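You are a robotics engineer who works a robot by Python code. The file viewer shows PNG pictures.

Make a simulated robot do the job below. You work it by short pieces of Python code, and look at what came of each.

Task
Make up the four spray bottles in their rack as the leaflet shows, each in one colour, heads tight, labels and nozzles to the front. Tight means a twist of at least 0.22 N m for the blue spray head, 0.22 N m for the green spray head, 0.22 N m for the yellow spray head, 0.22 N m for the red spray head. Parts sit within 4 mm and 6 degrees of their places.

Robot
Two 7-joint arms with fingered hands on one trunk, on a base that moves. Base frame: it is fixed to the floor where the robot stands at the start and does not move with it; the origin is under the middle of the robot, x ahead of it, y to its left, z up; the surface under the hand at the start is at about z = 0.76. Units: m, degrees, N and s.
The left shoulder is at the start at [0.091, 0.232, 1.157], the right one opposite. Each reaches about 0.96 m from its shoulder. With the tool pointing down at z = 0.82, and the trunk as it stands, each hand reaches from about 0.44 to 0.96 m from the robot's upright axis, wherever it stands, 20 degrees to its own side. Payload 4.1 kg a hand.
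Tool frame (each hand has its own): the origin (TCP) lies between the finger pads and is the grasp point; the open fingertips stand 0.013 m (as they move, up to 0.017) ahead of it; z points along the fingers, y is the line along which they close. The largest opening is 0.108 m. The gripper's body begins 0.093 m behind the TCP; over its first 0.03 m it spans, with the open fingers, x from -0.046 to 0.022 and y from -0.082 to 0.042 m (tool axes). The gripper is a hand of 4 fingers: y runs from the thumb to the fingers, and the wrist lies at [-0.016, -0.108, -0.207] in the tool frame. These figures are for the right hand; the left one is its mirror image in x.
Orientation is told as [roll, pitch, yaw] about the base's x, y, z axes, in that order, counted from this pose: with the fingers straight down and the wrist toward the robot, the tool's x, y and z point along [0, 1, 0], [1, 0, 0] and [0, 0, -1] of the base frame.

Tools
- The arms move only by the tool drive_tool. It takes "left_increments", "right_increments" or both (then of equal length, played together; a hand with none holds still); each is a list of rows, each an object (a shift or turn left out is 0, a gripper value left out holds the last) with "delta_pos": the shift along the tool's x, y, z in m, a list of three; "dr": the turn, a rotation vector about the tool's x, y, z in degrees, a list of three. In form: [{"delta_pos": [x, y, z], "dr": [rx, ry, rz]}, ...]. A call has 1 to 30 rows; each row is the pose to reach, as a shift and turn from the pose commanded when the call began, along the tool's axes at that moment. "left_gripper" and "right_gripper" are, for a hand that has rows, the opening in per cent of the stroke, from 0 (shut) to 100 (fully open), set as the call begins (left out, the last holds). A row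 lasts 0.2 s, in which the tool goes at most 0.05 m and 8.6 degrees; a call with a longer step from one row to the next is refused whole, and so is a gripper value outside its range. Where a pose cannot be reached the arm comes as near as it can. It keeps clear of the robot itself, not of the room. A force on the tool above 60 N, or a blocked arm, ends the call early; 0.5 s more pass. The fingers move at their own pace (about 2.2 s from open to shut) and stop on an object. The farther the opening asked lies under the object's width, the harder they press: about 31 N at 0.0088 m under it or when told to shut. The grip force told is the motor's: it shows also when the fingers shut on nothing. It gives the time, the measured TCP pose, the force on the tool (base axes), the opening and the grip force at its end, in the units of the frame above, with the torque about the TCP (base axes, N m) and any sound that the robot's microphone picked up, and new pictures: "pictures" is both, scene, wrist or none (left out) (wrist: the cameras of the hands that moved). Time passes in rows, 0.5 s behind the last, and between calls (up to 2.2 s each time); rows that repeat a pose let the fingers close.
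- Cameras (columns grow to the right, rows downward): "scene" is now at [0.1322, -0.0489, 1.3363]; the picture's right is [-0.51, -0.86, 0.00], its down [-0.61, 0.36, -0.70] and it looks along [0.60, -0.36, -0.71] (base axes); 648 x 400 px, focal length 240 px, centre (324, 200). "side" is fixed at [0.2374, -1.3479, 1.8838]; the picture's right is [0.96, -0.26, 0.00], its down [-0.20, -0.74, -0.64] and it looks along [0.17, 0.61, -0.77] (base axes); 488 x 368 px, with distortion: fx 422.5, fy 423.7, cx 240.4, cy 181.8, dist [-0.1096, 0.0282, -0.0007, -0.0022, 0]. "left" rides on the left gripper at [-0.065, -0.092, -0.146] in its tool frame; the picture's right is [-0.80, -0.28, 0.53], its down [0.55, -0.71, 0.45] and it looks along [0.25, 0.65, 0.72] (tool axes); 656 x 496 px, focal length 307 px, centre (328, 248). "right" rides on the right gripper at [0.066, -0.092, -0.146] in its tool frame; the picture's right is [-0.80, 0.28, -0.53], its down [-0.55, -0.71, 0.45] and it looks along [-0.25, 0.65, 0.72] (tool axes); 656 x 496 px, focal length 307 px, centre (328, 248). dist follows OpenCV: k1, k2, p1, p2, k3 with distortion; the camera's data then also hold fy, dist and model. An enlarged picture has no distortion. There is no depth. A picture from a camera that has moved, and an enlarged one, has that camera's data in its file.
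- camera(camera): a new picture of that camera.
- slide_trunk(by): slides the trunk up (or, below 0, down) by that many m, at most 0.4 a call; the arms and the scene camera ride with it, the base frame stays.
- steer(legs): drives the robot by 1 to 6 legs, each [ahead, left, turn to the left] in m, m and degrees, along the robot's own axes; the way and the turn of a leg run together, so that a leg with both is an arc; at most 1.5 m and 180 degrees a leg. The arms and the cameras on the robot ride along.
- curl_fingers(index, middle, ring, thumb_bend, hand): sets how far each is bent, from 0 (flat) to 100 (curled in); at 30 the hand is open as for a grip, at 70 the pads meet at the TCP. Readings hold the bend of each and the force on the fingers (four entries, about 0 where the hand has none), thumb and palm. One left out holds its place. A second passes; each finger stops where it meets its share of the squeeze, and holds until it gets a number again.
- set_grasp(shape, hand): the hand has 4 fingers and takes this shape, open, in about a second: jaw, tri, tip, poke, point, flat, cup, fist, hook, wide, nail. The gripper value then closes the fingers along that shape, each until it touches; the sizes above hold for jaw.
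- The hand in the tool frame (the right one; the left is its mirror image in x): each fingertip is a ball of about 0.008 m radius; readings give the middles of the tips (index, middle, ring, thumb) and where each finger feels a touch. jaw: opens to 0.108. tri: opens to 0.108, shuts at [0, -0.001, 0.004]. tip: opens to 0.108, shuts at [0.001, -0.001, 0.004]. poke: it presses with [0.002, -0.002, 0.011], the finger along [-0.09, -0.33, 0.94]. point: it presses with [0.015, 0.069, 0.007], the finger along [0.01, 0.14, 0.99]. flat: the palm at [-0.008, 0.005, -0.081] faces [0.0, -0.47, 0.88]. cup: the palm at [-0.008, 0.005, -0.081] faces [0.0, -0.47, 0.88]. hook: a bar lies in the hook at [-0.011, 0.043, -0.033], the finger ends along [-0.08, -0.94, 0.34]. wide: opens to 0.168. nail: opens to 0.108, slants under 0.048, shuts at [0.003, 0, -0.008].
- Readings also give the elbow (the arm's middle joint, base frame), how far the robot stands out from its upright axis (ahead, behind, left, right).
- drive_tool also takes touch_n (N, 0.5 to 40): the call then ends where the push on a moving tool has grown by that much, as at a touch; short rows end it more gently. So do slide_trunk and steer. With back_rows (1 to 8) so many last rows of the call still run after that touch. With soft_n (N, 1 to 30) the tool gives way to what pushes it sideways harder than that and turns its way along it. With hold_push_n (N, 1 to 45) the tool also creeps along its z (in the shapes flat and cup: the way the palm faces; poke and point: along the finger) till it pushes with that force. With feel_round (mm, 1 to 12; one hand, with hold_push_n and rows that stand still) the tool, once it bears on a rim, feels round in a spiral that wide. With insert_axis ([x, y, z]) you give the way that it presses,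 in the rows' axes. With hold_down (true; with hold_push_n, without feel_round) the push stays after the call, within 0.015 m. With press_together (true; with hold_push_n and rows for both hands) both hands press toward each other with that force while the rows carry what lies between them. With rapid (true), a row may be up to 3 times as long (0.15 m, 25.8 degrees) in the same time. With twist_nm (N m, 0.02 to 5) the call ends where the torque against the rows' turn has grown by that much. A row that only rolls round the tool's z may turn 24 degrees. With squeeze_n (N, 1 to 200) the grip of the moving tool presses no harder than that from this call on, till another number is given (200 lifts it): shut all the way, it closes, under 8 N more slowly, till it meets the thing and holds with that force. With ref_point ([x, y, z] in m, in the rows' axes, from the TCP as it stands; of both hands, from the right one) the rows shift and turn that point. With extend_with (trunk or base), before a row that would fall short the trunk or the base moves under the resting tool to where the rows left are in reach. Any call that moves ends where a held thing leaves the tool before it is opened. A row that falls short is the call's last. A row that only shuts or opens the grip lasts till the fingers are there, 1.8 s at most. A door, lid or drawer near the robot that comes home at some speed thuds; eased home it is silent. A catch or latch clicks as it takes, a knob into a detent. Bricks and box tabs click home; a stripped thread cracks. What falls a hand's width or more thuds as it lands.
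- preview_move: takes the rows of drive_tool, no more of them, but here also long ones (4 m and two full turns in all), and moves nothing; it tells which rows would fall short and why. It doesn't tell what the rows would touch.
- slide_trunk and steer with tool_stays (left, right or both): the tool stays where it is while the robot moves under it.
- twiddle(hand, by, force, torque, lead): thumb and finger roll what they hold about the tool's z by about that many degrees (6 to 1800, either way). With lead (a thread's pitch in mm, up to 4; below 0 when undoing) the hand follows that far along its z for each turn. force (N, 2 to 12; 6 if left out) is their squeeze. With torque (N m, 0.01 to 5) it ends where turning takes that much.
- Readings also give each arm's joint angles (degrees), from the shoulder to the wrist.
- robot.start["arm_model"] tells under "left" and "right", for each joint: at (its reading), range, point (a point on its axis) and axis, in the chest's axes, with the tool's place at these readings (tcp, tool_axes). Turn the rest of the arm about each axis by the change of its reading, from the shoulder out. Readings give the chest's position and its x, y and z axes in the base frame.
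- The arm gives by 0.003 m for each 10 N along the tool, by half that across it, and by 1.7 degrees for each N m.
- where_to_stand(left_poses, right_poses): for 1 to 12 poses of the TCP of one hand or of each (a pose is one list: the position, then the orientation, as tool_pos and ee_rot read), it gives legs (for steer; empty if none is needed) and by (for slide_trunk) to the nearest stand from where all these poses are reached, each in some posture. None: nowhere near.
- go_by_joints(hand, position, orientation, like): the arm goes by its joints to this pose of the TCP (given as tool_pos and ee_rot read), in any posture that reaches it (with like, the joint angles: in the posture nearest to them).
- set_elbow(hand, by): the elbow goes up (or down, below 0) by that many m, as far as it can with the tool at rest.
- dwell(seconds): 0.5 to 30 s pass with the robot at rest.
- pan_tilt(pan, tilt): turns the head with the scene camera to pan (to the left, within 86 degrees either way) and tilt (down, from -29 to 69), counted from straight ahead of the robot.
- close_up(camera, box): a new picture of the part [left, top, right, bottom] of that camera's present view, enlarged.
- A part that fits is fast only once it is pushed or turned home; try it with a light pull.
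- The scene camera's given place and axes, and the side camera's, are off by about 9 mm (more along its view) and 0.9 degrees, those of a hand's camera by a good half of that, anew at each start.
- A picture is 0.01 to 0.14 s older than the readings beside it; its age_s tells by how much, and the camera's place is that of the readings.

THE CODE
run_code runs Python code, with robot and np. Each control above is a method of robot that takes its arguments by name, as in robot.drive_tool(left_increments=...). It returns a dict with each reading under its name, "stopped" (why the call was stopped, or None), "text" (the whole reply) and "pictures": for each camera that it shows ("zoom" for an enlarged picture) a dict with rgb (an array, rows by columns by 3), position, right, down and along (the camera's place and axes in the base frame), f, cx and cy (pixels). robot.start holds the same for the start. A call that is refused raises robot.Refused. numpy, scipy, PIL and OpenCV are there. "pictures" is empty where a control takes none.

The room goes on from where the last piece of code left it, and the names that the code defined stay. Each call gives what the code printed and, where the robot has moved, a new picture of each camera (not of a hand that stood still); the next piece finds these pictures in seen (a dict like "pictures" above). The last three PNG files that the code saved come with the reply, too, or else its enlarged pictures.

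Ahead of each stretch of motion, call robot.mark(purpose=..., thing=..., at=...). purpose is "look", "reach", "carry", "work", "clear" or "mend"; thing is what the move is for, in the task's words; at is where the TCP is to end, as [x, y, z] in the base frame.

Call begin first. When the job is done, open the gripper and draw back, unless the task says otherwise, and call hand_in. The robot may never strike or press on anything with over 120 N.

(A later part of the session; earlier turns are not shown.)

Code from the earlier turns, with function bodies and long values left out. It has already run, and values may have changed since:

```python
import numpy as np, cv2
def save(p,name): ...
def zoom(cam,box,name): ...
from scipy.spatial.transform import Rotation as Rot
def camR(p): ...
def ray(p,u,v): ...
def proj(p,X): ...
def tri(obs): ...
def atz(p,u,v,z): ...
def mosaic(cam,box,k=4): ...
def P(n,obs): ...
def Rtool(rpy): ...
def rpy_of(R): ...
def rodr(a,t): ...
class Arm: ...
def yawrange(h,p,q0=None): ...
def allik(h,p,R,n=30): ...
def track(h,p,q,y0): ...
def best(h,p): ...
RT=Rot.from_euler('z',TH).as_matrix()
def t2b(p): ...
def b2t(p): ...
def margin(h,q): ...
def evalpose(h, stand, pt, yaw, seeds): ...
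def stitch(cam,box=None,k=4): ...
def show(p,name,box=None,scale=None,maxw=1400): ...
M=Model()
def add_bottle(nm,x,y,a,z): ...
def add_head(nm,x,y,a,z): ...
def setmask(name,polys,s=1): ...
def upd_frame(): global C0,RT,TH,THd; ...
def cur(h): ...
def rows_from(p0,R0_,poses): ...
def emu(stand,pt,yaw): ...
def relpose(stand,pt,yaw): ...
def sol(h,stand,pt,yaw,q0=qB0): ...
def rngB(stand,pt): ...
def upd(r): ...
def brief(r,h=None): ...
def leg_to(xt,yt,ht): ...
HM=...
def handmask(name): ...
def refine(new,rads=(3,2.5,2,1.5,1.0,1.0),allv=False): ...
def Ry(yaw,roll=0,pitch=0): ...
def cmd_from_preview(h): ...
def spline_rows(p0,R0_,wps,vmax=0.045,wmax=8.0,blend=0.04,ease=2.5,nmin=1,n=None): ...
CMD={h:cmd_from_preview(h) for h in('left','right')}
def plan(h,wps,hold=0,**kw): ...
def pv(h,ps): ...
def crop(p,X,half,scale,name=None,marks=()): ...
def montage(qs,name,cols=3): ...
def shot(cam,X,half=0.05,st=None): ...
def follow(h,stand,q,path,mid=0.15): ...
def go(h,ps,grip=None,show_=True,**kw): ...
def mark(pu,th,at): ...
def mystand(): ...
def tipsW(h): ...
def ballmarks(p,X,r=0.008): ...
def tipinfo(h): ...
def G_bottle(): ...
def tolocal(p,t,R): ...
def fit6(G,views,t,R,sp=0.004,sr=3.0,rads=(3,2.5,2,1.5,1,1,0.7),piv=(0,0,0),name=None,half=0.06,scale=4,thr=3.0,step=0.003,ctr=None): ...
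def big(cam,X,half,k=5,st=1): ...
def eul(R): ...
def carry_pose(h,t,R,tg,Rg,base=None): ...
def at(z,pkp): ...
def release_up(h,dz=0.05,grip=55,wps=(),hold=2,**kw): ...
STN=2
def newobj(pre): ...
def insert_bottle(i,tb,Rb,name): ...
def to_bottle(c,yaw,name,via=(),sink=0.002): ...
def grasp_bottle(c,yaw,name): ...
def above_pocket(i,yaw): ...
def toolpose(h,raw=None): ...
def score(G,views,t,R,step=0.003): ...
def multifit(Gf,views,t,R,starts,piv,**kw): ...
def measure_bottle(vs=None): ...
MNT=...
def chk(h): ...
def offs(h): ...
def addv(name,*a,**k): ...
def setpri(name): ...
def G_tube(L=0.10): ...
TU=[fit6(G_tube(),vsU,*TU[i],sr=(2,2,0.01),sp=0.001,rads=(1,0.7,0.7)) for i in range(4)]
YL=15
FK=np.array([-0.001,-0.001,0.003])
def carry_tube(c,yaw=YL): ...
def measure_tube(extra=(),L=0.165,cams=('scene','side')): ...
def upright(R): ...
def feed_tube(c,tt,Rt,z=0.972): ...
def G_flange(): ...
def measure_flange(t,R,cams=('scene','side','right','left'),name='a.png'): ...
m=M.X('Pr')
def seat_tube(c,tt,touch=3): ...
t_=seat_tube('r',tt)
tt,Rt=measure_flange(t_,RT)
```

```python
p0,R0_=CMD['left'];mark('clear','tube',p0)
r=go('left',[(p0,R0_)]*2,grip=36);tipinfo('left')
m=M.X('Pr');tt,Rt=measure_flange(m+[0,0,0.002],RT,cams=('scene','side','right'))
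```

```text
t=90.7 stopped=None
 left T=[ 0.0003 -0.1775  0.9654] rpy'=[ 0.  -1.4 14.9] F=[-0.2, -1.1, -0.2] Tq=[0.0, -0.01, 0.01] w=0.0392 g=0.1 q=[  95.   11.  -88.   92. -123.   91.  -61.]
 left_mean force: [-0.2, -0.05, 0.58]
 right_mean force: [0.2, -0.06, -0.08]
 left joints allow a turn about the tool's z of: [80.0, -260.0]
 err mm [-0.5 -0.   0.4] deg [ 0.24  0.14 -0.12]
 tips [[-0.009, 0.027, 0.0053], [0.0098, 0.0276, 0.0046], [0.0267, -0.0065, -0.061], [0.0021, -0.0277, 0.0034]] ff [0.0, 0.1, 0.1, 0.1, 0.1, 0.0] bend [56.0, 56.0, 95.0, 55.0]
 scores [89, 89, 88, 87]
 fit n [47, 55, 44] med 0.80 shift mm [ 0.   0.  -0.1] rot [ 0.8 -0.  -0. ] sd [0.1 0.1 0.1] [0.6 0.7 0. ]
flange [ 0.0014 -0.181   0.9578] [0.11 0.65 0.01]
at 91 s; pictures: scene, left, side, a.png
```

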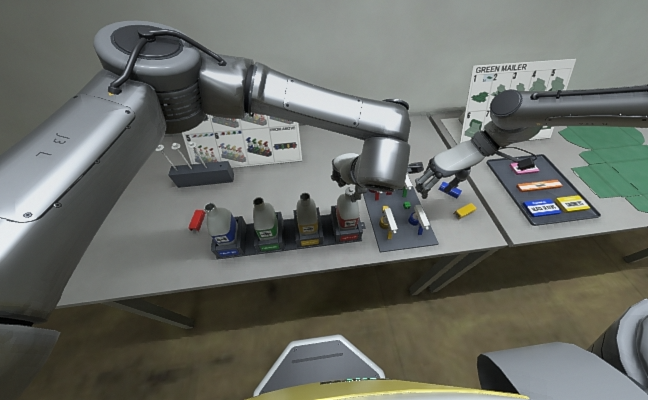

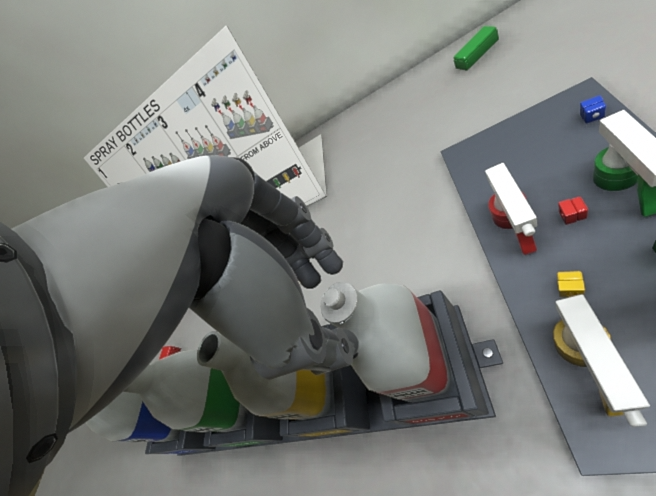

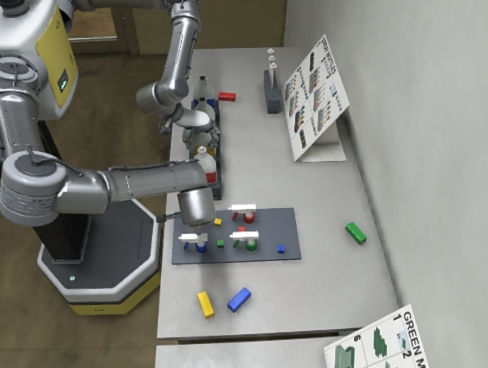

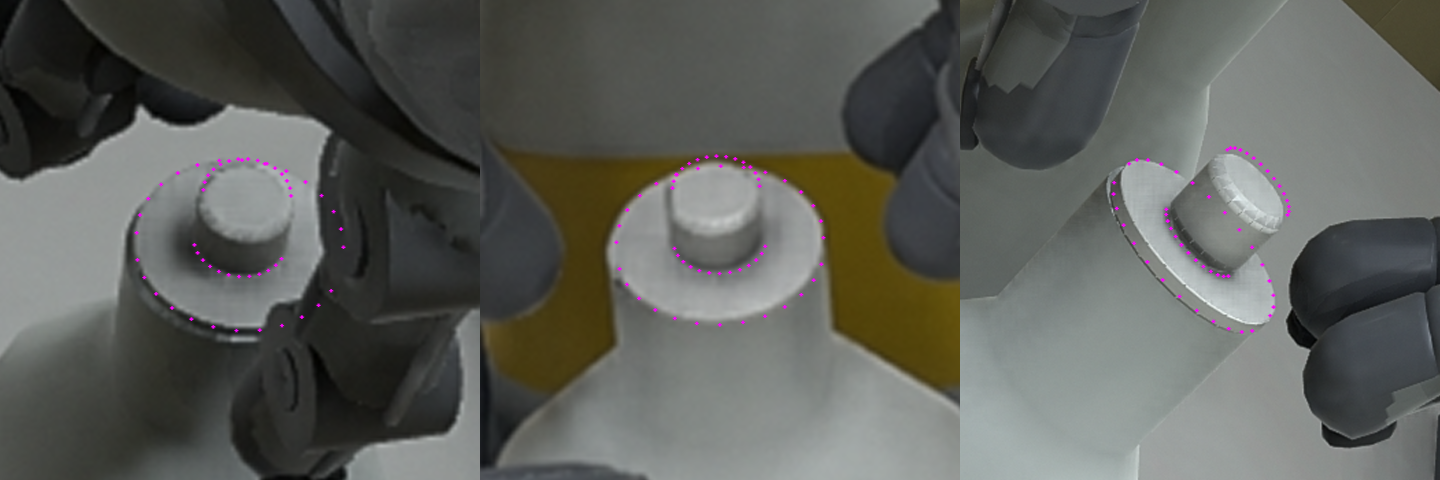

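```python
def fetch_tube(i,opened=True):
    p0,R0_=CMD['left'];tgt=TU[i][0]-Ry(YL)@FK+RT@[0.0015,0.0005,0.0005]
    ps=([] if opened else [CMD['left']]*2)+plan('left',[(p0+[0,0,0.05],R0_),(tgt+[0,0,0.065],Ry(YL)),(tgt,Ry(YL))],blend=[0.022,0.03,0])
    assert pv('left',ps);mark('reach','tube',tgt);r=go('left',ps,grip=36);chk('left')
    est=(toolpose('left')[0]+cur('left')[0])/2;d=TU[i][0]-Ry(YL)@FK-est;print(' corr',RT.T@d*1e3)
    d=np.clip(d,-0.002,0.002)*0.7
    r=go('left',[(CMD['left'][0]+d,CMD['left'][1])]*8,grip=0,squeeze_n=8);tipinfo('left')
    assert 0.015<r['left_width']<0.024 and r['left_gripper_force']>2
fetch_tube(2);carry_tube('y');tt,Rt=measure_tube()
```

```text
17 rows: every row is in reach
t=94.7 stopped=None
 left T=[0.272  0.2811 0.9355] rpy'=[-0.2  0.1 15.3] F=[0.9, -0.6, 0.1] Tq=[0.02, 0.02, -0.01] w=0.0394 g=0.0 q=[  78.   55.  -91.   66. -112.   46. -123.]
 left joints allow a turn about the tool's z of: [20.0, -80.0]
 err mm [ 2.   1.7 -2.2] deg [-0.22  0.04  0.27]
 cam-cmd [ 1.9  0.2 -4.4] [-0.3   0.24  0.19] read-cmd [ 2.   1.7 -2.2] [-0.22  0.04  0.27]
 corr [-3.4454 -1.4467  2.8264]
t=96.7 stopped=None
 left T=[0.2681 0.2801 0.9368] rpy'=[-0.1  0.1 15.3] F=[-0.3, -0.5, 0.5] Tq=[-0.01, -0.01, -0.03] w=0.0104 g=3.8 q=[  78.   56.  -91.   67. -112.   46. -122.]
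 left_mean force: [0.06, -0.29, -0.21]
 left_touch: [[-0.0073, 0.0129, -0.0086], None, None, [0.0002, -0.0103, -0.0091]]
 right_mean force: [-0.02, 0.07, 0.03]
 left joints allow a turn about the tool's z of: [20.0, -90.0]
 err mm [-0.6  1.4 -2.3] deg [-0.12  0.07  0.27]
 tips [[-0.0089, 0.0115, 0.0043], [0.0098, 0.0112, 0.0032], [0.027, -0.0059, -0.0673], [0.0001, -0.0128, 0.0028]] ff [1.2, 0.1, 0.0, 0.0, 1.2, 0.1] bend [68.0, 68.0, 100.0, 66.0]
Traceback (most recent call last):
  File "code58", line 10, in <module>
    fetch_tube(2);carry_tube('y');tt,Rt=measure_tube()
    ~~~~~~~~~~^^^
  File "code58", line 9, in fetch_tube
    assert 0.015<r['left_width']<0.024 and r['left_gripper_force']>2
           ^^^^^^^^^^^^^^^^^^^^^^^^^^^^^^^^^^^^^^^^^^^^^^^^^^^^^^^^^
AssertionError
at 97 s; pictures: scene, left, side
```

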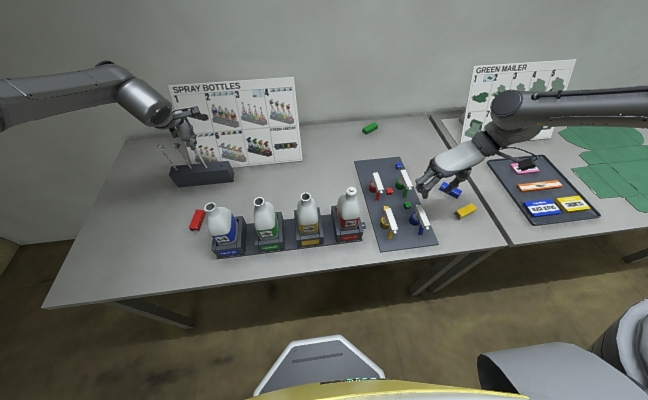

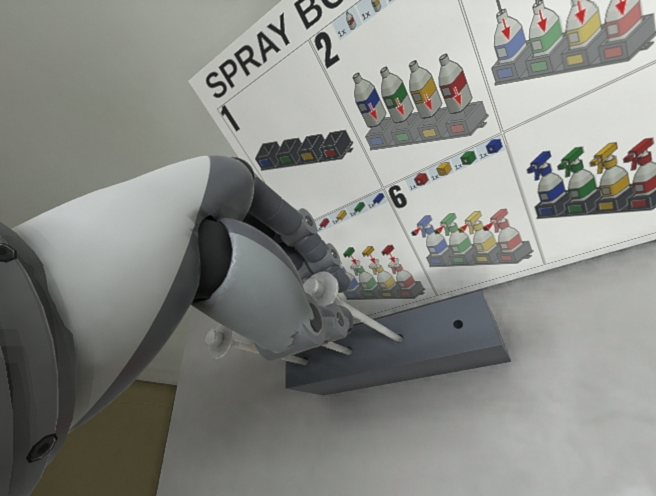

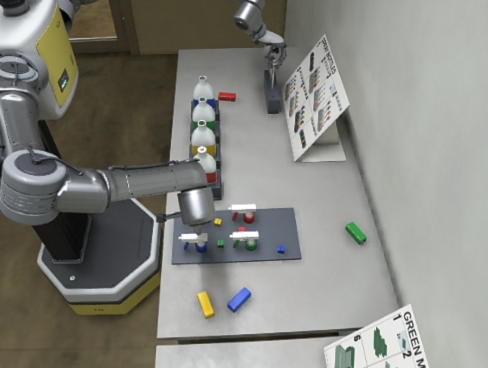

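```python
X=TU[2][0];qs=[]
for cam in('left','side','right'):
    p=shot(cam,X,0.04,STN);qs.append(crop(p,X,0.04,7,marks=[[X]]))
montage(qs,'a.png',3);chk('left');print(b2t(CMD['left'][0]))
```

```text
cam-cmd [-0.3 -0.2 -3.5] [-0.21  0.19  0.14] read-cmd [-0.6  1.4 -2.3] [-0.12  0.07  0.27]
[0.2687 0.2786 0.9391]
at 97 s; pictures: a.png
```

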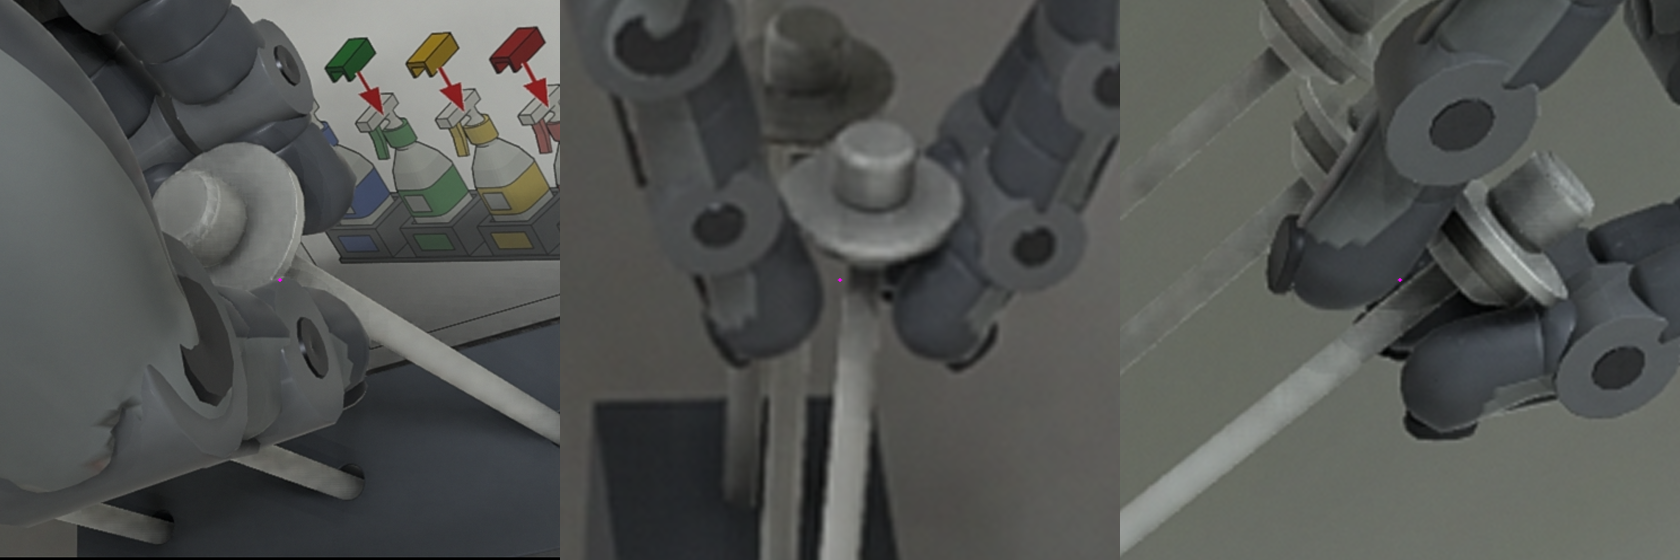

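```python
p0,R0_=CMD['left'];p1=p0+RT@[-0.0005,-0.0005,0.002];mark('mend','tube',p1)
r=go('left',[(p0,R0_),(p0,R0_),(p1,R0_),(p1,R0_)],grip=33);chk('left')
NV=[10]
def truetool(h,box,k=3,polys=(),off=(),keep=True):
    NV[0]+=1;nm='%s%d'%(h,NV[0]);addv(nm,h,box,k,off,polys)
    for rad in(3,2,1.5,1,1):
        M.measure(nm,rad);sv=M.eobs,M.pobs;M.eobs={nm:M.eobs[nm]};M.pobs=[];M.solve(2,False,free=[nm+'_']);M.eobs,M.pobs=sv
    v=M.views[nm];pv_=M.th[v['idx']].copy();x=pv_.copy()
    c,R=M.pose(v['p'],pv_)                     # true camera
    Rm=Rot.from_rotvec(pv_[3:6]).as_matrix();Rn_=R@Rm.T;cn=c-Rn_@pv_[:3]   # nominal camera on the true hand
    RTo=Rn_@MNT[h][1].T;pT=cn-RTo@MNT[h][0]
    print(' located',nm,'n',len(M.eobs[nm]['x']),'off mm',(pv_[6:9]*1e3).round(1),'true-cmd',(RT.T@(pT-CMD[h][0])*1e3).round(1),'sd',(M.sd[v['idx'][6:9]]*1e3).round(1))
    return pT,RTo,M.cam(nm)
pT,RTo,cl=truetool('left',[270,270,530,410],4)
vs=[cl]+[shot(cam,TU[2][0],0.03,STN) for cam in('side','right')]
t,R=multifit(G_flange,vs,TU[2][0],RT,[(a,b,0,0,0,0) for a in(-1,3,6) for b in(-4,0)],piv=(0,0,0),sr=(1.5,1.5,0.01),sp=(0.003,0.003,0.0005),rads=(2,1.5,1,1),name='a.png',half=0.035,scale=8)
print(b2t(t),'in tool',RTo.T@(t-pT))
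```

```text
t=98.8 stopped=None
 left T=[0.2687 0.2795 0.9404] rpy'=[-0.2  0.1 15.3] F=[-1.0, -0.3, 0.0] Tq=[0.0, 0.01, -0.01] w=0.0357 g=0.1 q=[  78.   56.  -91.   67. -112.   46. -122.]
 left joints allow a turn about the tool's z of: [20.0, -90.0]
 err mm [ 0.4  1.3 -0.7] deg [-0.22  0.04  0.27]
 cam-cmd [-0.4  0.1 -3.4] [-0.21  0.12  0.21] read-cmd [ 0.4  1.3 -0.7] [-0.22  0.04  0.27]
 located left11 n 78 off mm [-0.6  0.8  0.5] true-cmd [-0.8  1.3 -3.8] sd [0.4 0.3 0.4]
 scores [97, 97, 62, 61, 52, 50]
 fit n [52, 54, 49] med 0.80 shift mm [-0.1 -0.1  0. ] rot [ 0.2  0.  -0. ] sd [0.1 0.1 0.1] [0.6 0.6 0. ]
[0.2693 0.2736 0.9345] in tool [-0.0061  0.0003  0.0028]
at 99 s; pictures: scene, left, side, a.png
```

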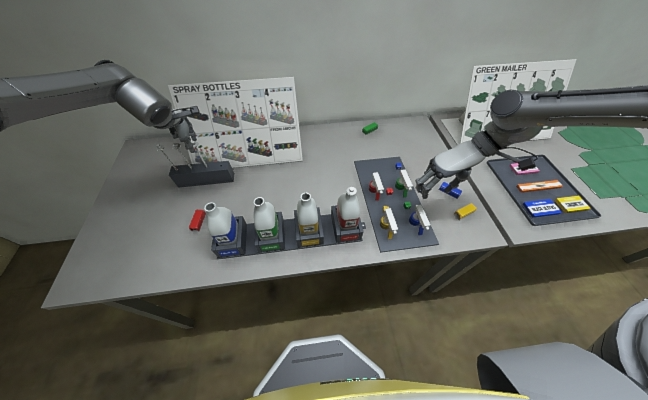

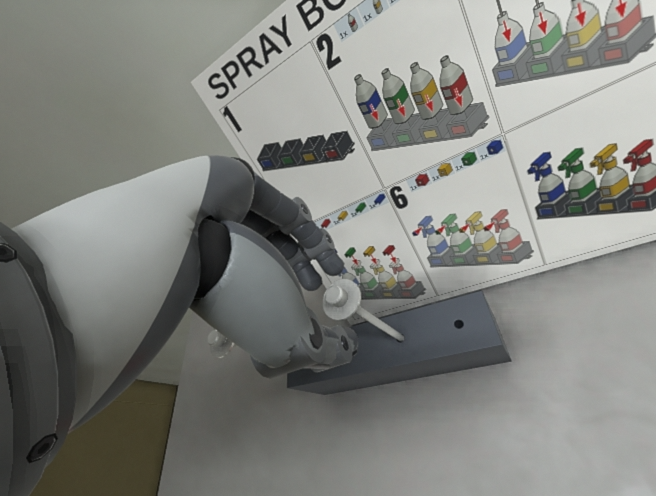

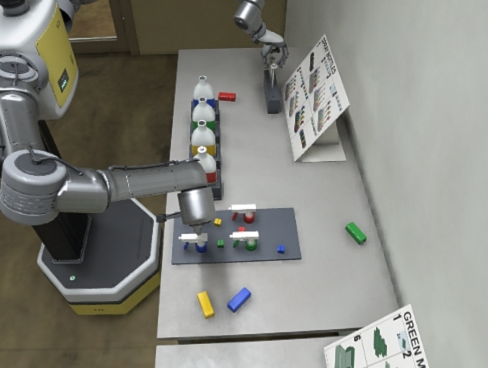

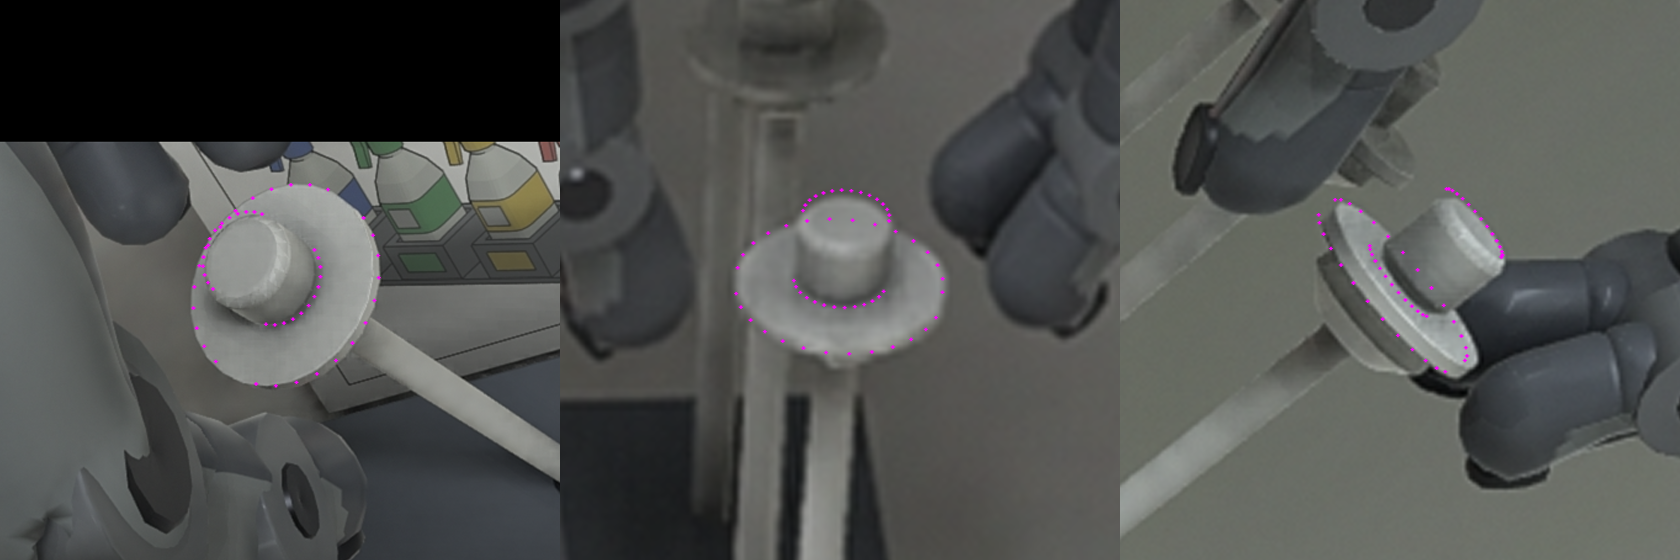

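```python
FK=np.array([-0.001,0.0005,0.0035])
def close_on_flange(t,pT,RTo):
    d=t-RTo@FK-pT;print(' corr',RT.T@d*1e3)
    r=go('left',[(CMD['left'][0]+d,CMD['left'][1])]*8,grip=0,squeeze_n=8);tipinfo('left')
    assert 0.015<r['left_width']<0.024 and r['left_gripper_force']>2
close_on_flange(t,pT,RTo);carry_tube('y');tt,Rt=measure_tube()
```

```text
corr [ 1.1396 -4.9864  0.6618]
t=100.9 stopped=None
 left T=[0.2687 0.2748 0.942 ] rpy'=[-0.2  0.2 15.3] F=[-1.0, -0.4, 2.6] Tq=[-0.02, 0.09, 0.02] w=0.0179 g=4.9 q=[  78.   56.  -91.   67. -112.   46. -122.]
 left_mean force: [-0.33, 0.0, 0.78]
 left_touch: [[-0.0073, 0.0103, 0.0055], [0.0059, 0.0102, 0.0065], None, [0.0004, -0.0133, 0.0072]]
 right_mean force: [-0.04, 0.12, 0.01]
 left joints allow a turn about the tool's z of: [20.0, -80.0]
 err mm [-0.7  1.6  0.2] deg [-0.25  0.14  0.27]
 tips [[-0.0094, 0.0154, 0.0036], [0.01, 0.0148, 0.0035], [0.0271, -0.0059, -0.0702], [0.0006, -0.0177, 0.0032]] ff [3.1, 3.2, 0.1, 0.1, 7.0, 0.0] bend [65.0, 65.0, 100.0, 62.0]
16 rows: every row is in reach
t=104.6 stopped=None
 left T=[ 0.0017 -0.0599  1.1463] rpy'=[ 0.1  0.1 14.9] F=[1.0, -0.5, 0.9] Tq=[0.0, 0.03, -0.01] w=0.0085 g=5.7 q=[ 110.   37.  -84.  109. -104.   91.  -70.]
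 left_touch: [[-0.0051, 0.0099, 0.0116], [0.0057, 0.0099, 0.0115], None, [-0.0012, -0.0087, 0.004]]
 left joints allow a turn about the tool's z of: [80.0, -300.0]
 err mm [ 1.5 -1.2  0.3] deg [ 0.07  0.12 -0.13]
 tips [[-0.0088, 0.009, 0.0036], [0.0095, 0.0119, 0.0052], [0.0266, -0.0051, -0.07], [0.0002, -0.0138, 0.003]] ff [1.8, 5.8, 0.0, 0.0, 5.1, 0.0] bend [69.0, 66.0, 100.0, 66.0]
 cam-cmd [ 2.1 -2.1  0. ] [-0.02  0.19 -0.22] read-cmd [ 1.5 -1.2  0.3] [ 0.07  0.12 -0.13]
 scores [68, 68, 66, 66, 65, 43, 42, 41, 37]
 fit n [46, 71] med 0.85 shift mm [ 0.  -0.1  0.1] rot [ 0. -0. -0.] sd [0.2 0.2 0.2] [0.1 0.1 0. ]
flange [ 0.0023 -0.062   1.1422] [1.76 1.29 0.03] in tool [-0.0012 -0.0004  0.0038]
at 105 s; pictures: scene, left, side, a.png
```

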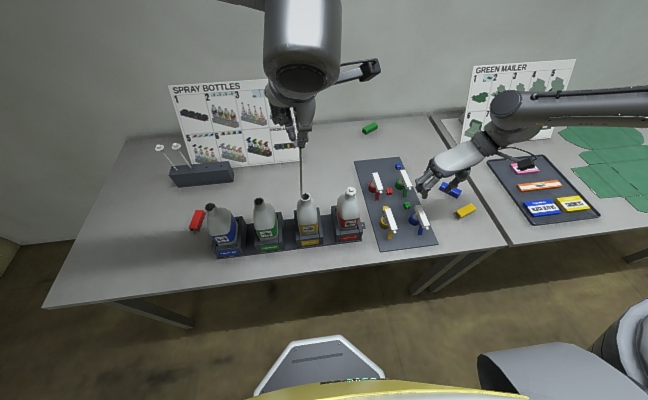

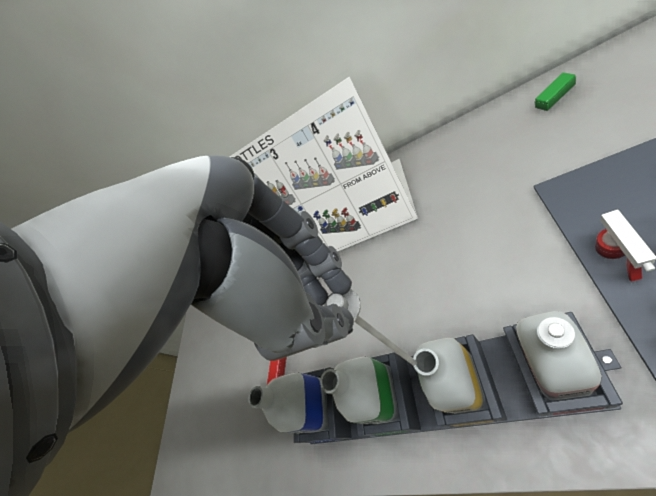

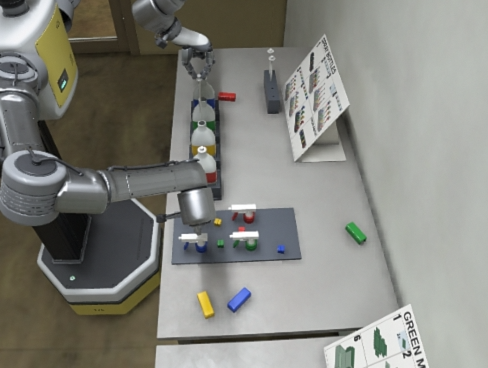

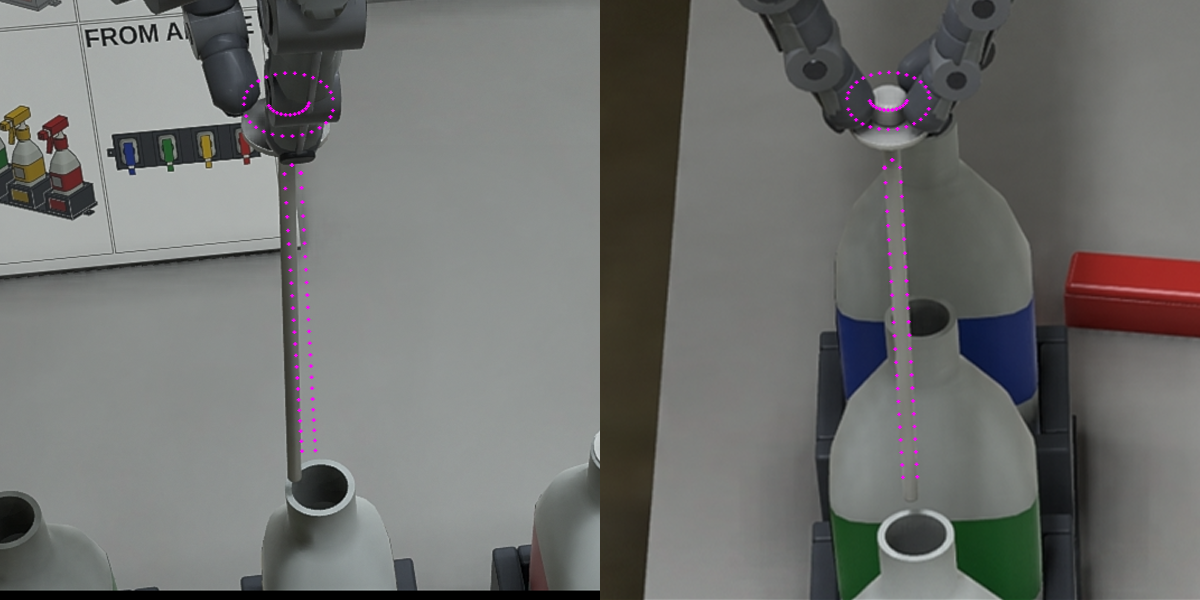

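```python
def measure_tube(extra=(),L=0.165,cams=('scene','side','left'),fk=(0,0,0.0115)):
    pT,RTo=toolpose('left');t=pT+RTo@fk
    vs=list(extra)+[big(cam,t-[0,0,L/2],L/2+0.02 if cam!='left' else 0.07,6 if cam!='left' else 4,STN) for cam in cams]
    t,R=multifit(lambda:G_tube(L),vs,t,RT,[(0,0,0,a,b,0) for a in(-3,-1,1,3) for b in(-3,-1,1,3)],piv=(0,0,0),sr=(3,3,0.01),sp=0.003,rads=(2.5,2,1.5,1,1),name='a.png',half=0.1,scale=3,ctr=(0,0,-L/2))
    print('flange',b2t(t),eul(R),'in tool',RTo.T@(t-pT),'tip',b2t(t+R@[0,0,-0.171]));return t,R
tt,Rt=measure_tube()
```

```text
scores [131, 130, 124, 103, 102, 101, 101, 92, 85, 73, 68, 66, 59, 59, 59, 57]
 fit n [74, 70, 72] med 0.74 shift mm [-0.  0. -0.] rot [-0. -0. -0.] sd [0.2 0.1 0.2] [0.1 0.1 0. ]
flange [ 0.0024 -0.0607  1.1344] [3.35 1.18 0.03] in tool [0.     0.0001 0.0116] tip [-0.0011 -0.0507  0.9638]
at 105 s; pictures: a.png
```

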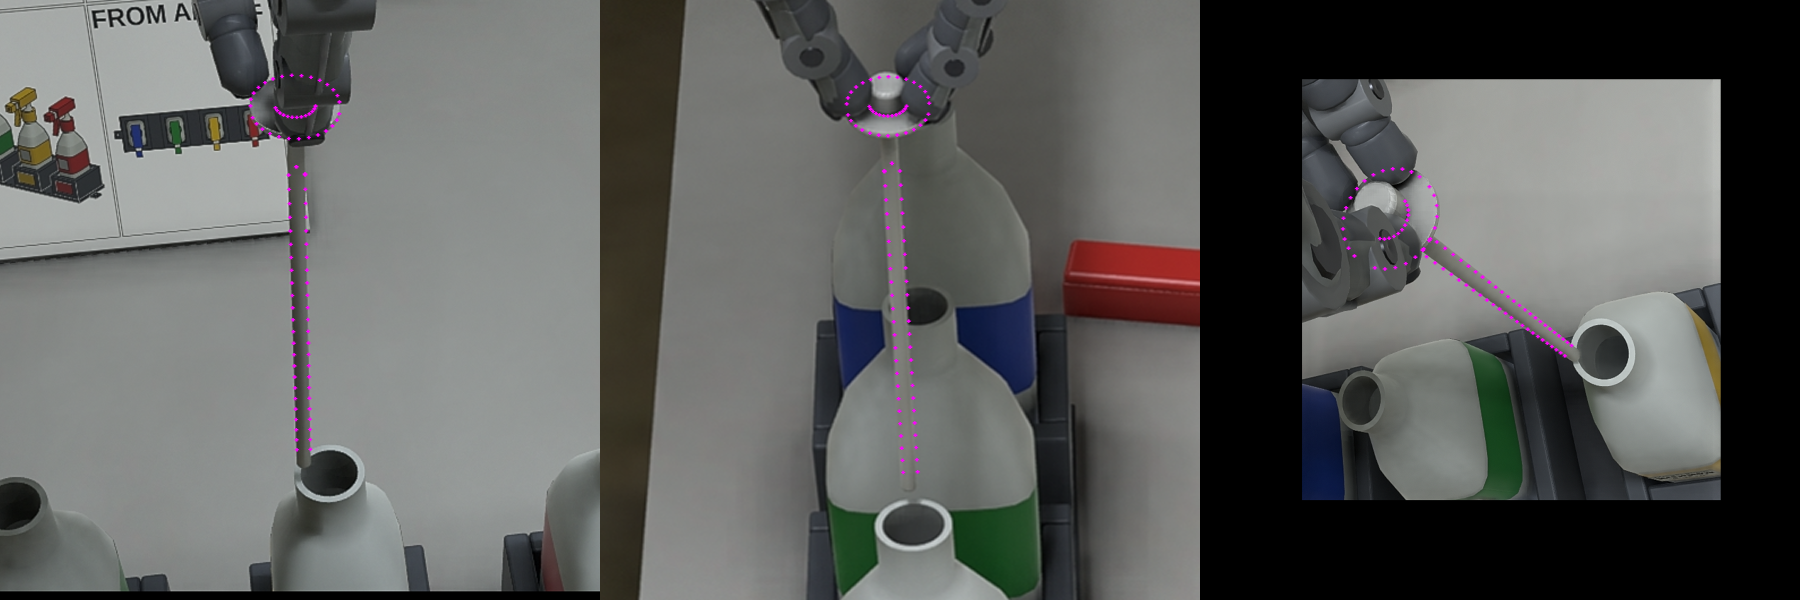

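```python
def feed_tube(c,tt,Rt,z=0.972):
    m=M.X('P'+c);base=CMD['left'];at=lambda z:carry_pose('left',tt,Rt,[m[0],m[1],z],upright(Rt),base)
    z1=max(tt[2]-0.01,1.133);a=at(z1)
    ps=[a]+spline_rows(*a,[at(z)],vmax=0.03)
    assert pv('left',ps);mark('carry','tube',at(0.9575)[0]);r=go('left',ps);chk('left')
feed_tube('y',tt,Rt)
m=M.X('Py');tt,Rt=measure_flange(np.array([m[0],m[1],0.972]),RT);print(b2t(m))
```

```text
9 rows: every row is in reach
t=106.8 stopped=None
 left T=[-0.0071 -0.0579  0.9821] rpy'=[-3.2  0.1 14.9] F=[0.3, 0.0, 0.5] Tq=[-0.01, -0.02, -0.03] w=0.0091 g=5.4 q=[  96.   30.  -93.  113. -123.   86.  -55.]
 left_touch: [[-0.0065, 0.0093, 0.0107], [0.0057, 0.0102, 0.0119], None, [-0.0006, -0.0083, 0.0034]]
 left joints allow a turn about the tool's z of: [190.0, -270.0]
 err mm [-4.  -1.  -1.3] deg [ 0.24  0.45 -0.14]
 cam-cmd [-3.6 -1.  -3.4] [ 0.14  0.47 -0.32] read-cmd [-4.  -1.  -1.3] [ 0.24  0.45 -0.14]
 scores [61, 58, 50, 43]
 fit n [30, 40, 36, 27] med 1.25 shift mm [-0.  -0.   0.1] rot [ 0.8 -1.1 -0. ] sd [0.1 0.1 0.1] [0.6 0.8 0. ]
flange [-0.0012 -0.0621  0.9716] [ 3.78 -3.81 -0.11]
[-0.0007 -0.0597  0.9555]
at 107 s; pictures: scene, left, side, a.png
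```

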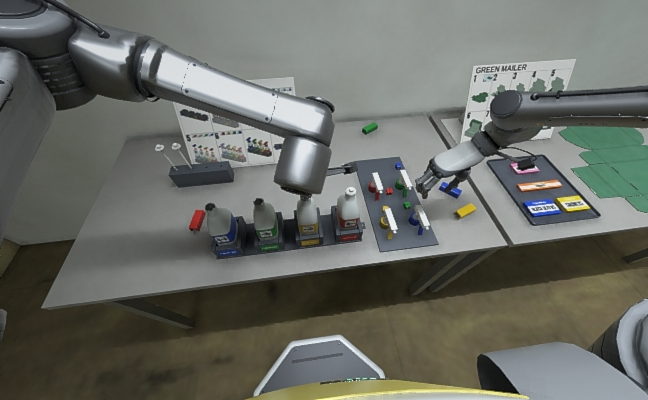

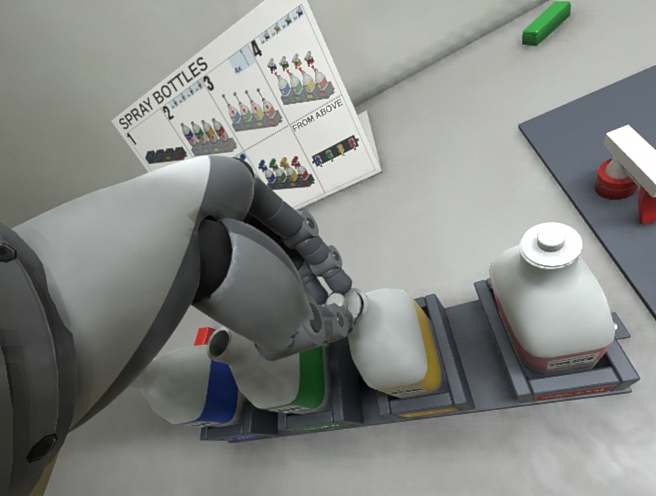

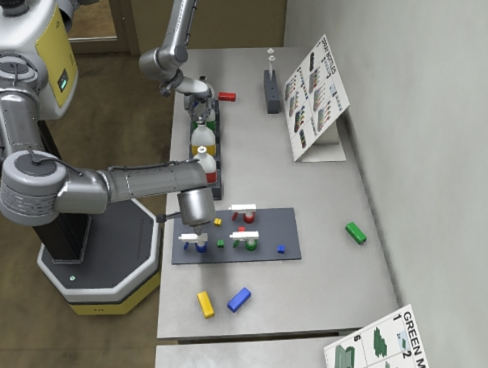

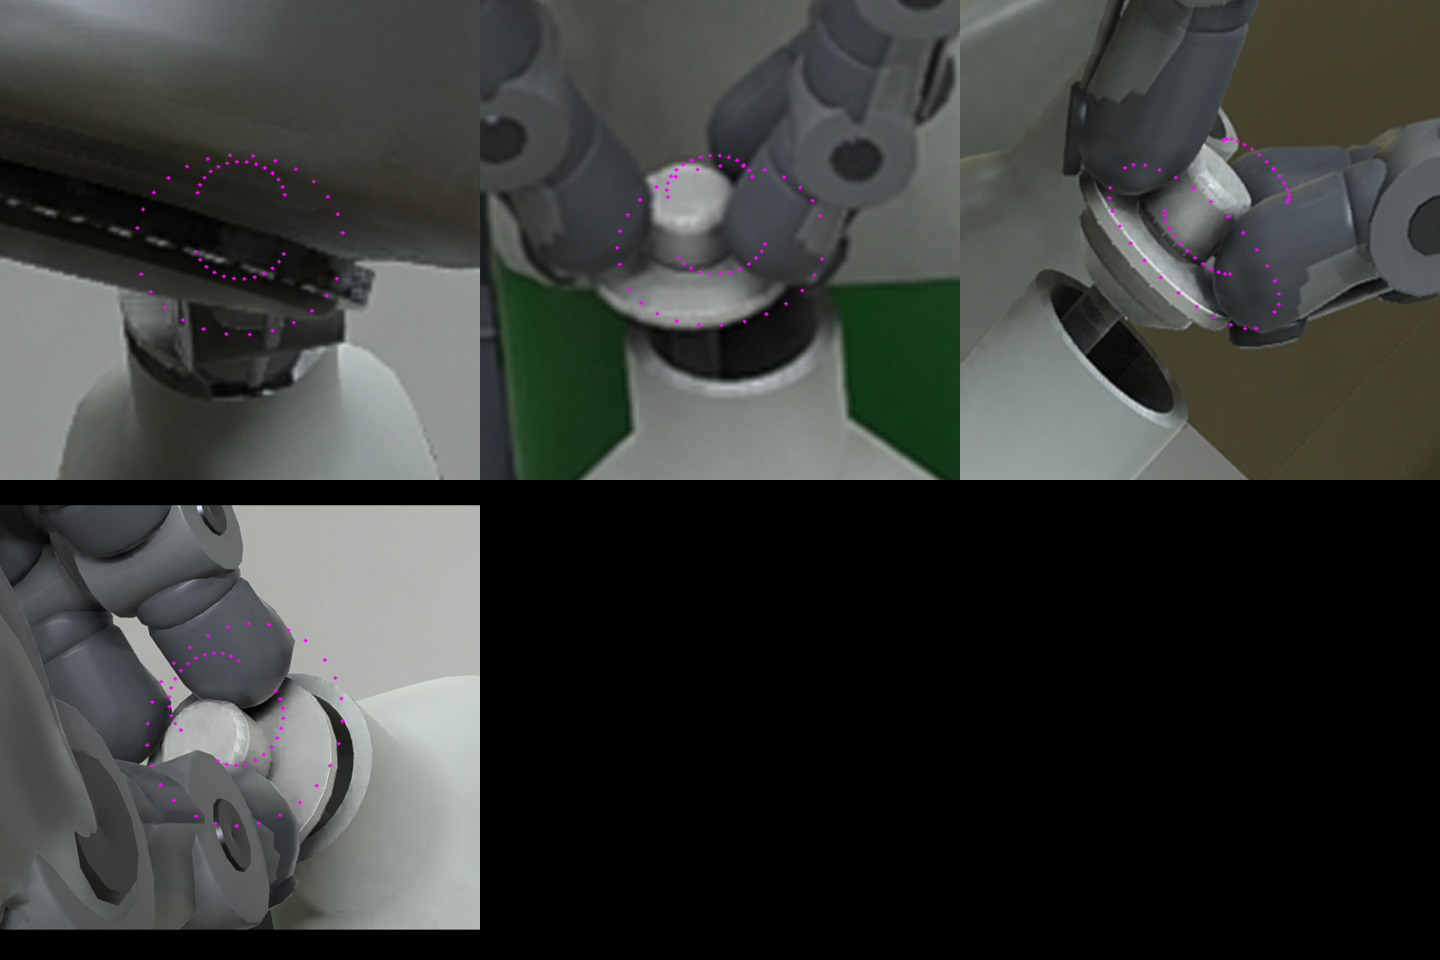

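```python
def flange_now(fk=(0,0.0001,0.0116),cams=('side','right','left')):
    pT,RTo=toolpose('left');pT=(pT+cur('left')[0]-[0,0,0.0015])/2;return measure_flange(pT+RTo@fk,RT,cams)
tt,Rt=flange_now()
```

```text
scores [69, 69, 69, 53]
 fit n [46, 36, 40] med 1.03 shift mm [ 0.1 -0.1  0.1] rot [ 0.1  0.9 -0. ] sd [0.1 0.1 0.1] [0.7 0.8 0. ]
flange [-0.0059 -0.0597  0.9688] [-0.39  3.16 -0.01]
at 107 s; pictures: a.png
```

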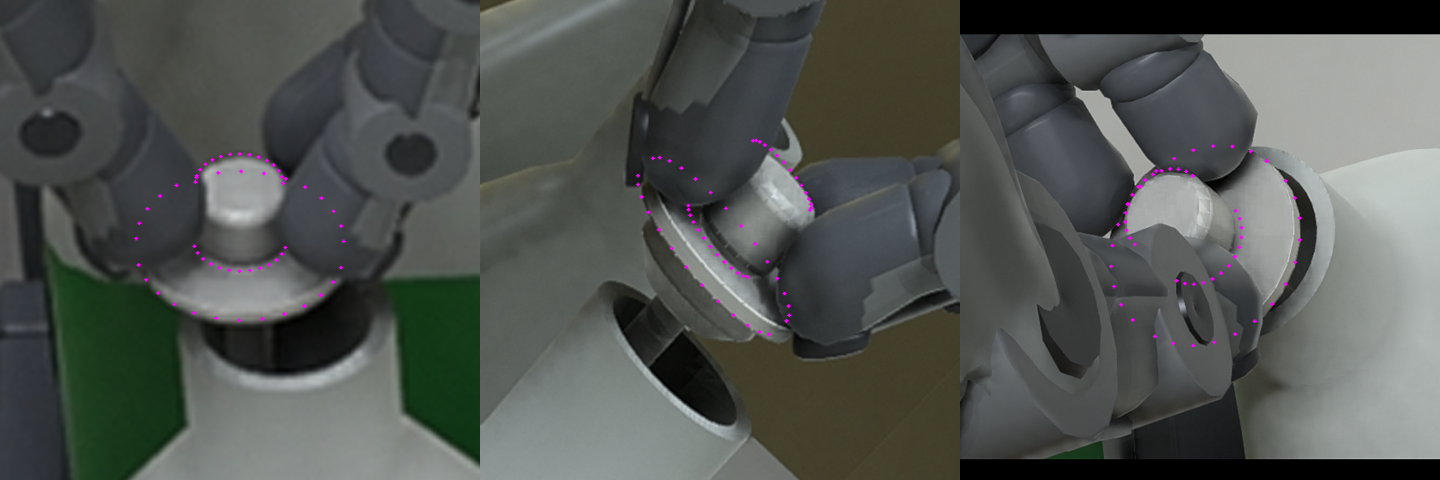

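```python
def seat_tube(c,tt,touch=3):
    m=M.X('P'+c);p0,R0_=CMD['left'];d=m-tt;d[2]=0;z0=toolpose('left')[0][2]
    zs=[tt[2]-0.001]+list(np.linspace(min(tt[2]-0.003,0.9665),0.954,5))
    ps=[(p0+d+[0,0,z-tt[2]],R0_) for z in zs]
    mark('carry','tube',ps[-2][0]);r=go('left',ps,touch_n=touch,show_=False);brief(r,'left');tipinfo('left')
seat_tube('y',tt);tt,Rt=flange_now()
```

```text
t=108.8 stopped=stopped in row 6 (left hand): the force on the tool changed by as much as was asked; the commanded pose now lies on the row's line, as far along as the tool got
 left T=[ 0.0014 -0.0582  0.9728] rpy'=[-3.3  0.1 14.9] F=[-0.8, -0.4, 0.3] Tq=[0.0, -0.01, 0.01] w=0.0085 g=5.9 q=[  95.   29.  -94.  111. -124.   84.  -56.]
 left_touch: [[-0.0063, 0.0099, 0.0113], [0.0054, 0.01, 0.0123], None, [-0.0011, -0.0083, 0.0048]]
 left joints allow a turn about the tool's z of: [190.0, -270.0]
 stopped in row 6 (left hand): the force on the tool changed by as much as was asked; the commanded pose now lies on the row's line, as far along as the tool got
 tips [[-0.0091, 0.0084, 0.0043], [0.0095, 0.0119, 0.0052], [0.0266, -0.0051, -0.07], [-0.0001, -0.0123, 0.0037]] ff [3.7, 6.9, 0.0, 0.0, 5.8, 0.0] bend [68.0, 66.0, 100.0, 66.0]
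 scores [65, 62, 62, 56]
 fit n [43, 44, 38] med 1.08 shift mm [-0.  -0.2  0. ] rot [-1.4 -0.8  0. ] sd [0.1 0.2 0.1] [0.6 0.7 0. ]
flange [ 0.0026 -0.0597  0.958 ] [-5.14 -1.32  0.04]
at 109 s; pictures: scene, left, side, a.png
```

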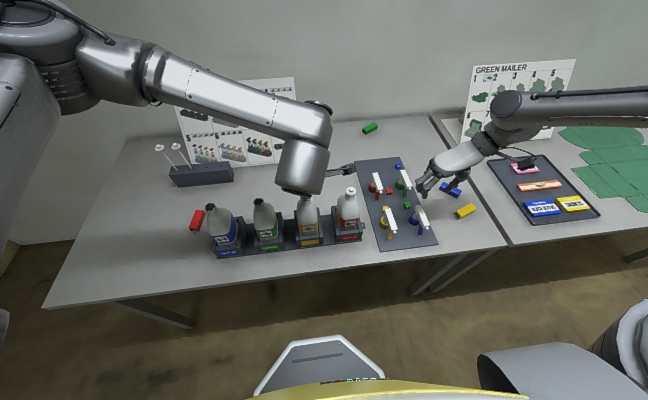

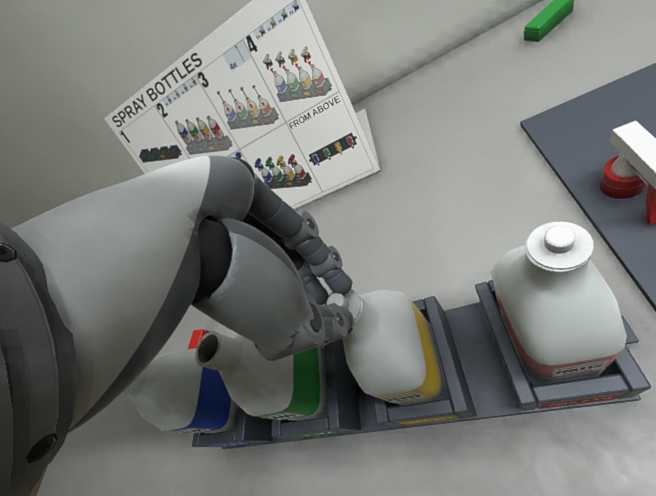

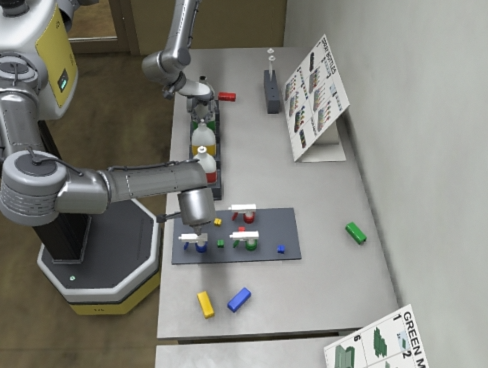

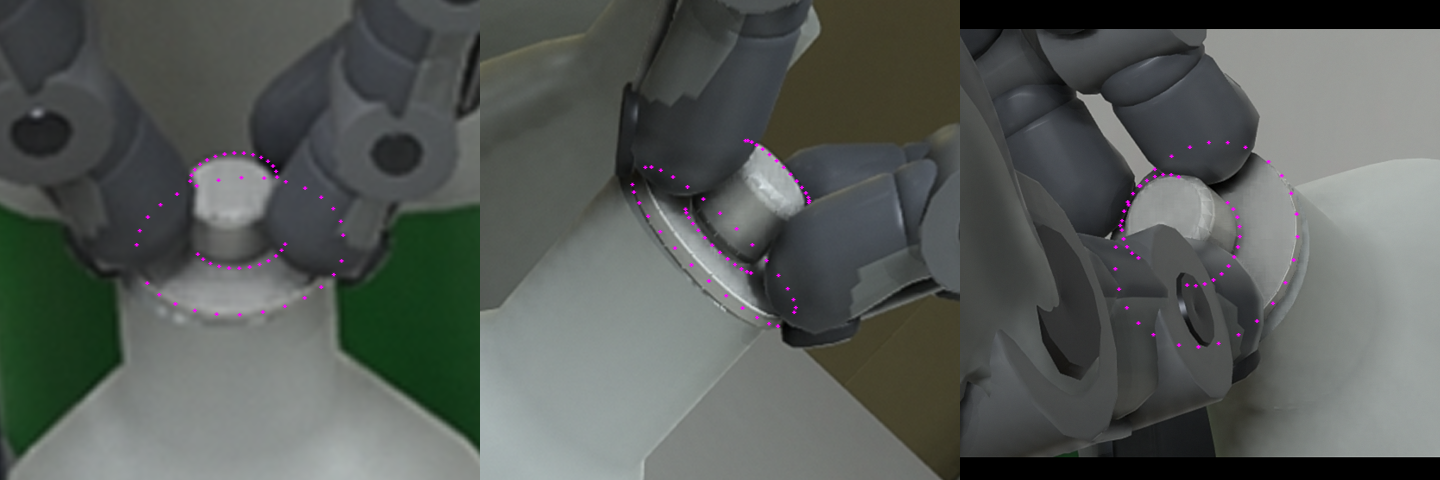

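```python
FK=np.array([0.0,0.0,0.0105])
def reach_tube(i):
    p0,R0_=CMD['left'];tgt=TU[i][0]-Ry(YL)@FK+[0,0,0.002]
    ps=[CMD['left']]*2+plan('left',[(p0+[0,0,0.04],R0_),(tgt+[0,0,0.06],Ry(YL)),(tgt,Ry(YL))],blend=[0.02,0.03,0],ease=3.5)
    assert pv('left',ps);mark('reach','tube',tgt);r=go('left',ps,grip=30);chk('left')
    pT,RTo,cl=truetool('left',[270,250,600,410],3)
    vs=[cl]+[shot(cam,TU[i][0],0.03,STN) for cam in('side','right')]
    t,R=fit6(G_flange(),vs,TU[i][0],RT,sr=(1.5,1.5,0.01),sp=(0.002,0.002,0.0005),rads=(1.5,1,1),name='a.png',half=0.035,scale=8)
    print(b2t(t),'in tool',RTo.T@(t-pT));return t,pT,RTo
t,pT,RTo=reach_tube(1)
```

```text
18 rows: every row is in reach
t=114.4 stopped=None
 left T=[0.2672 0.328  0.9452] rpy'=[ 0.1  0.1 14.9] F=[-1.1, -0.1, -0.2] Tq=[-0.01, 0.0, 0.01] w=0.0334 g=0.1 q=[  80.   59.  -97.   64. -104.   40. -128.]
 left joints allow a turn about the tool's z of: [20.0, -90.0]
 err mm [-0.6  0.2 -1.4] deg [ 0.07  0.12 -0.13]
 cam-cmd [-0.8 -0.4 -3.4] [ 0.13  0.22 -0.23] read-cmd [-0.6  0.2 -1.4] [ 0.07  0.12 -0.13]
 located left12 n 62 off mm [0.1 0.4 0.5] true-cmd [-0.8 -0.2 -4. ] sd [0.4 0.3 0.4]
 fit n [53, 53, 53] med 0.70 shift mm [-0.1 -0.3  0.1] rot [-0.8  0.2 -0. ] sd [0.1 0.1 0.1] [0.5 0.6 0. ]
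[0.2678 0.3275 0.9343] in tool [-0.0003  0.0006  0.0084]
at 114 s; pictures: scene, left, side, a.png
```

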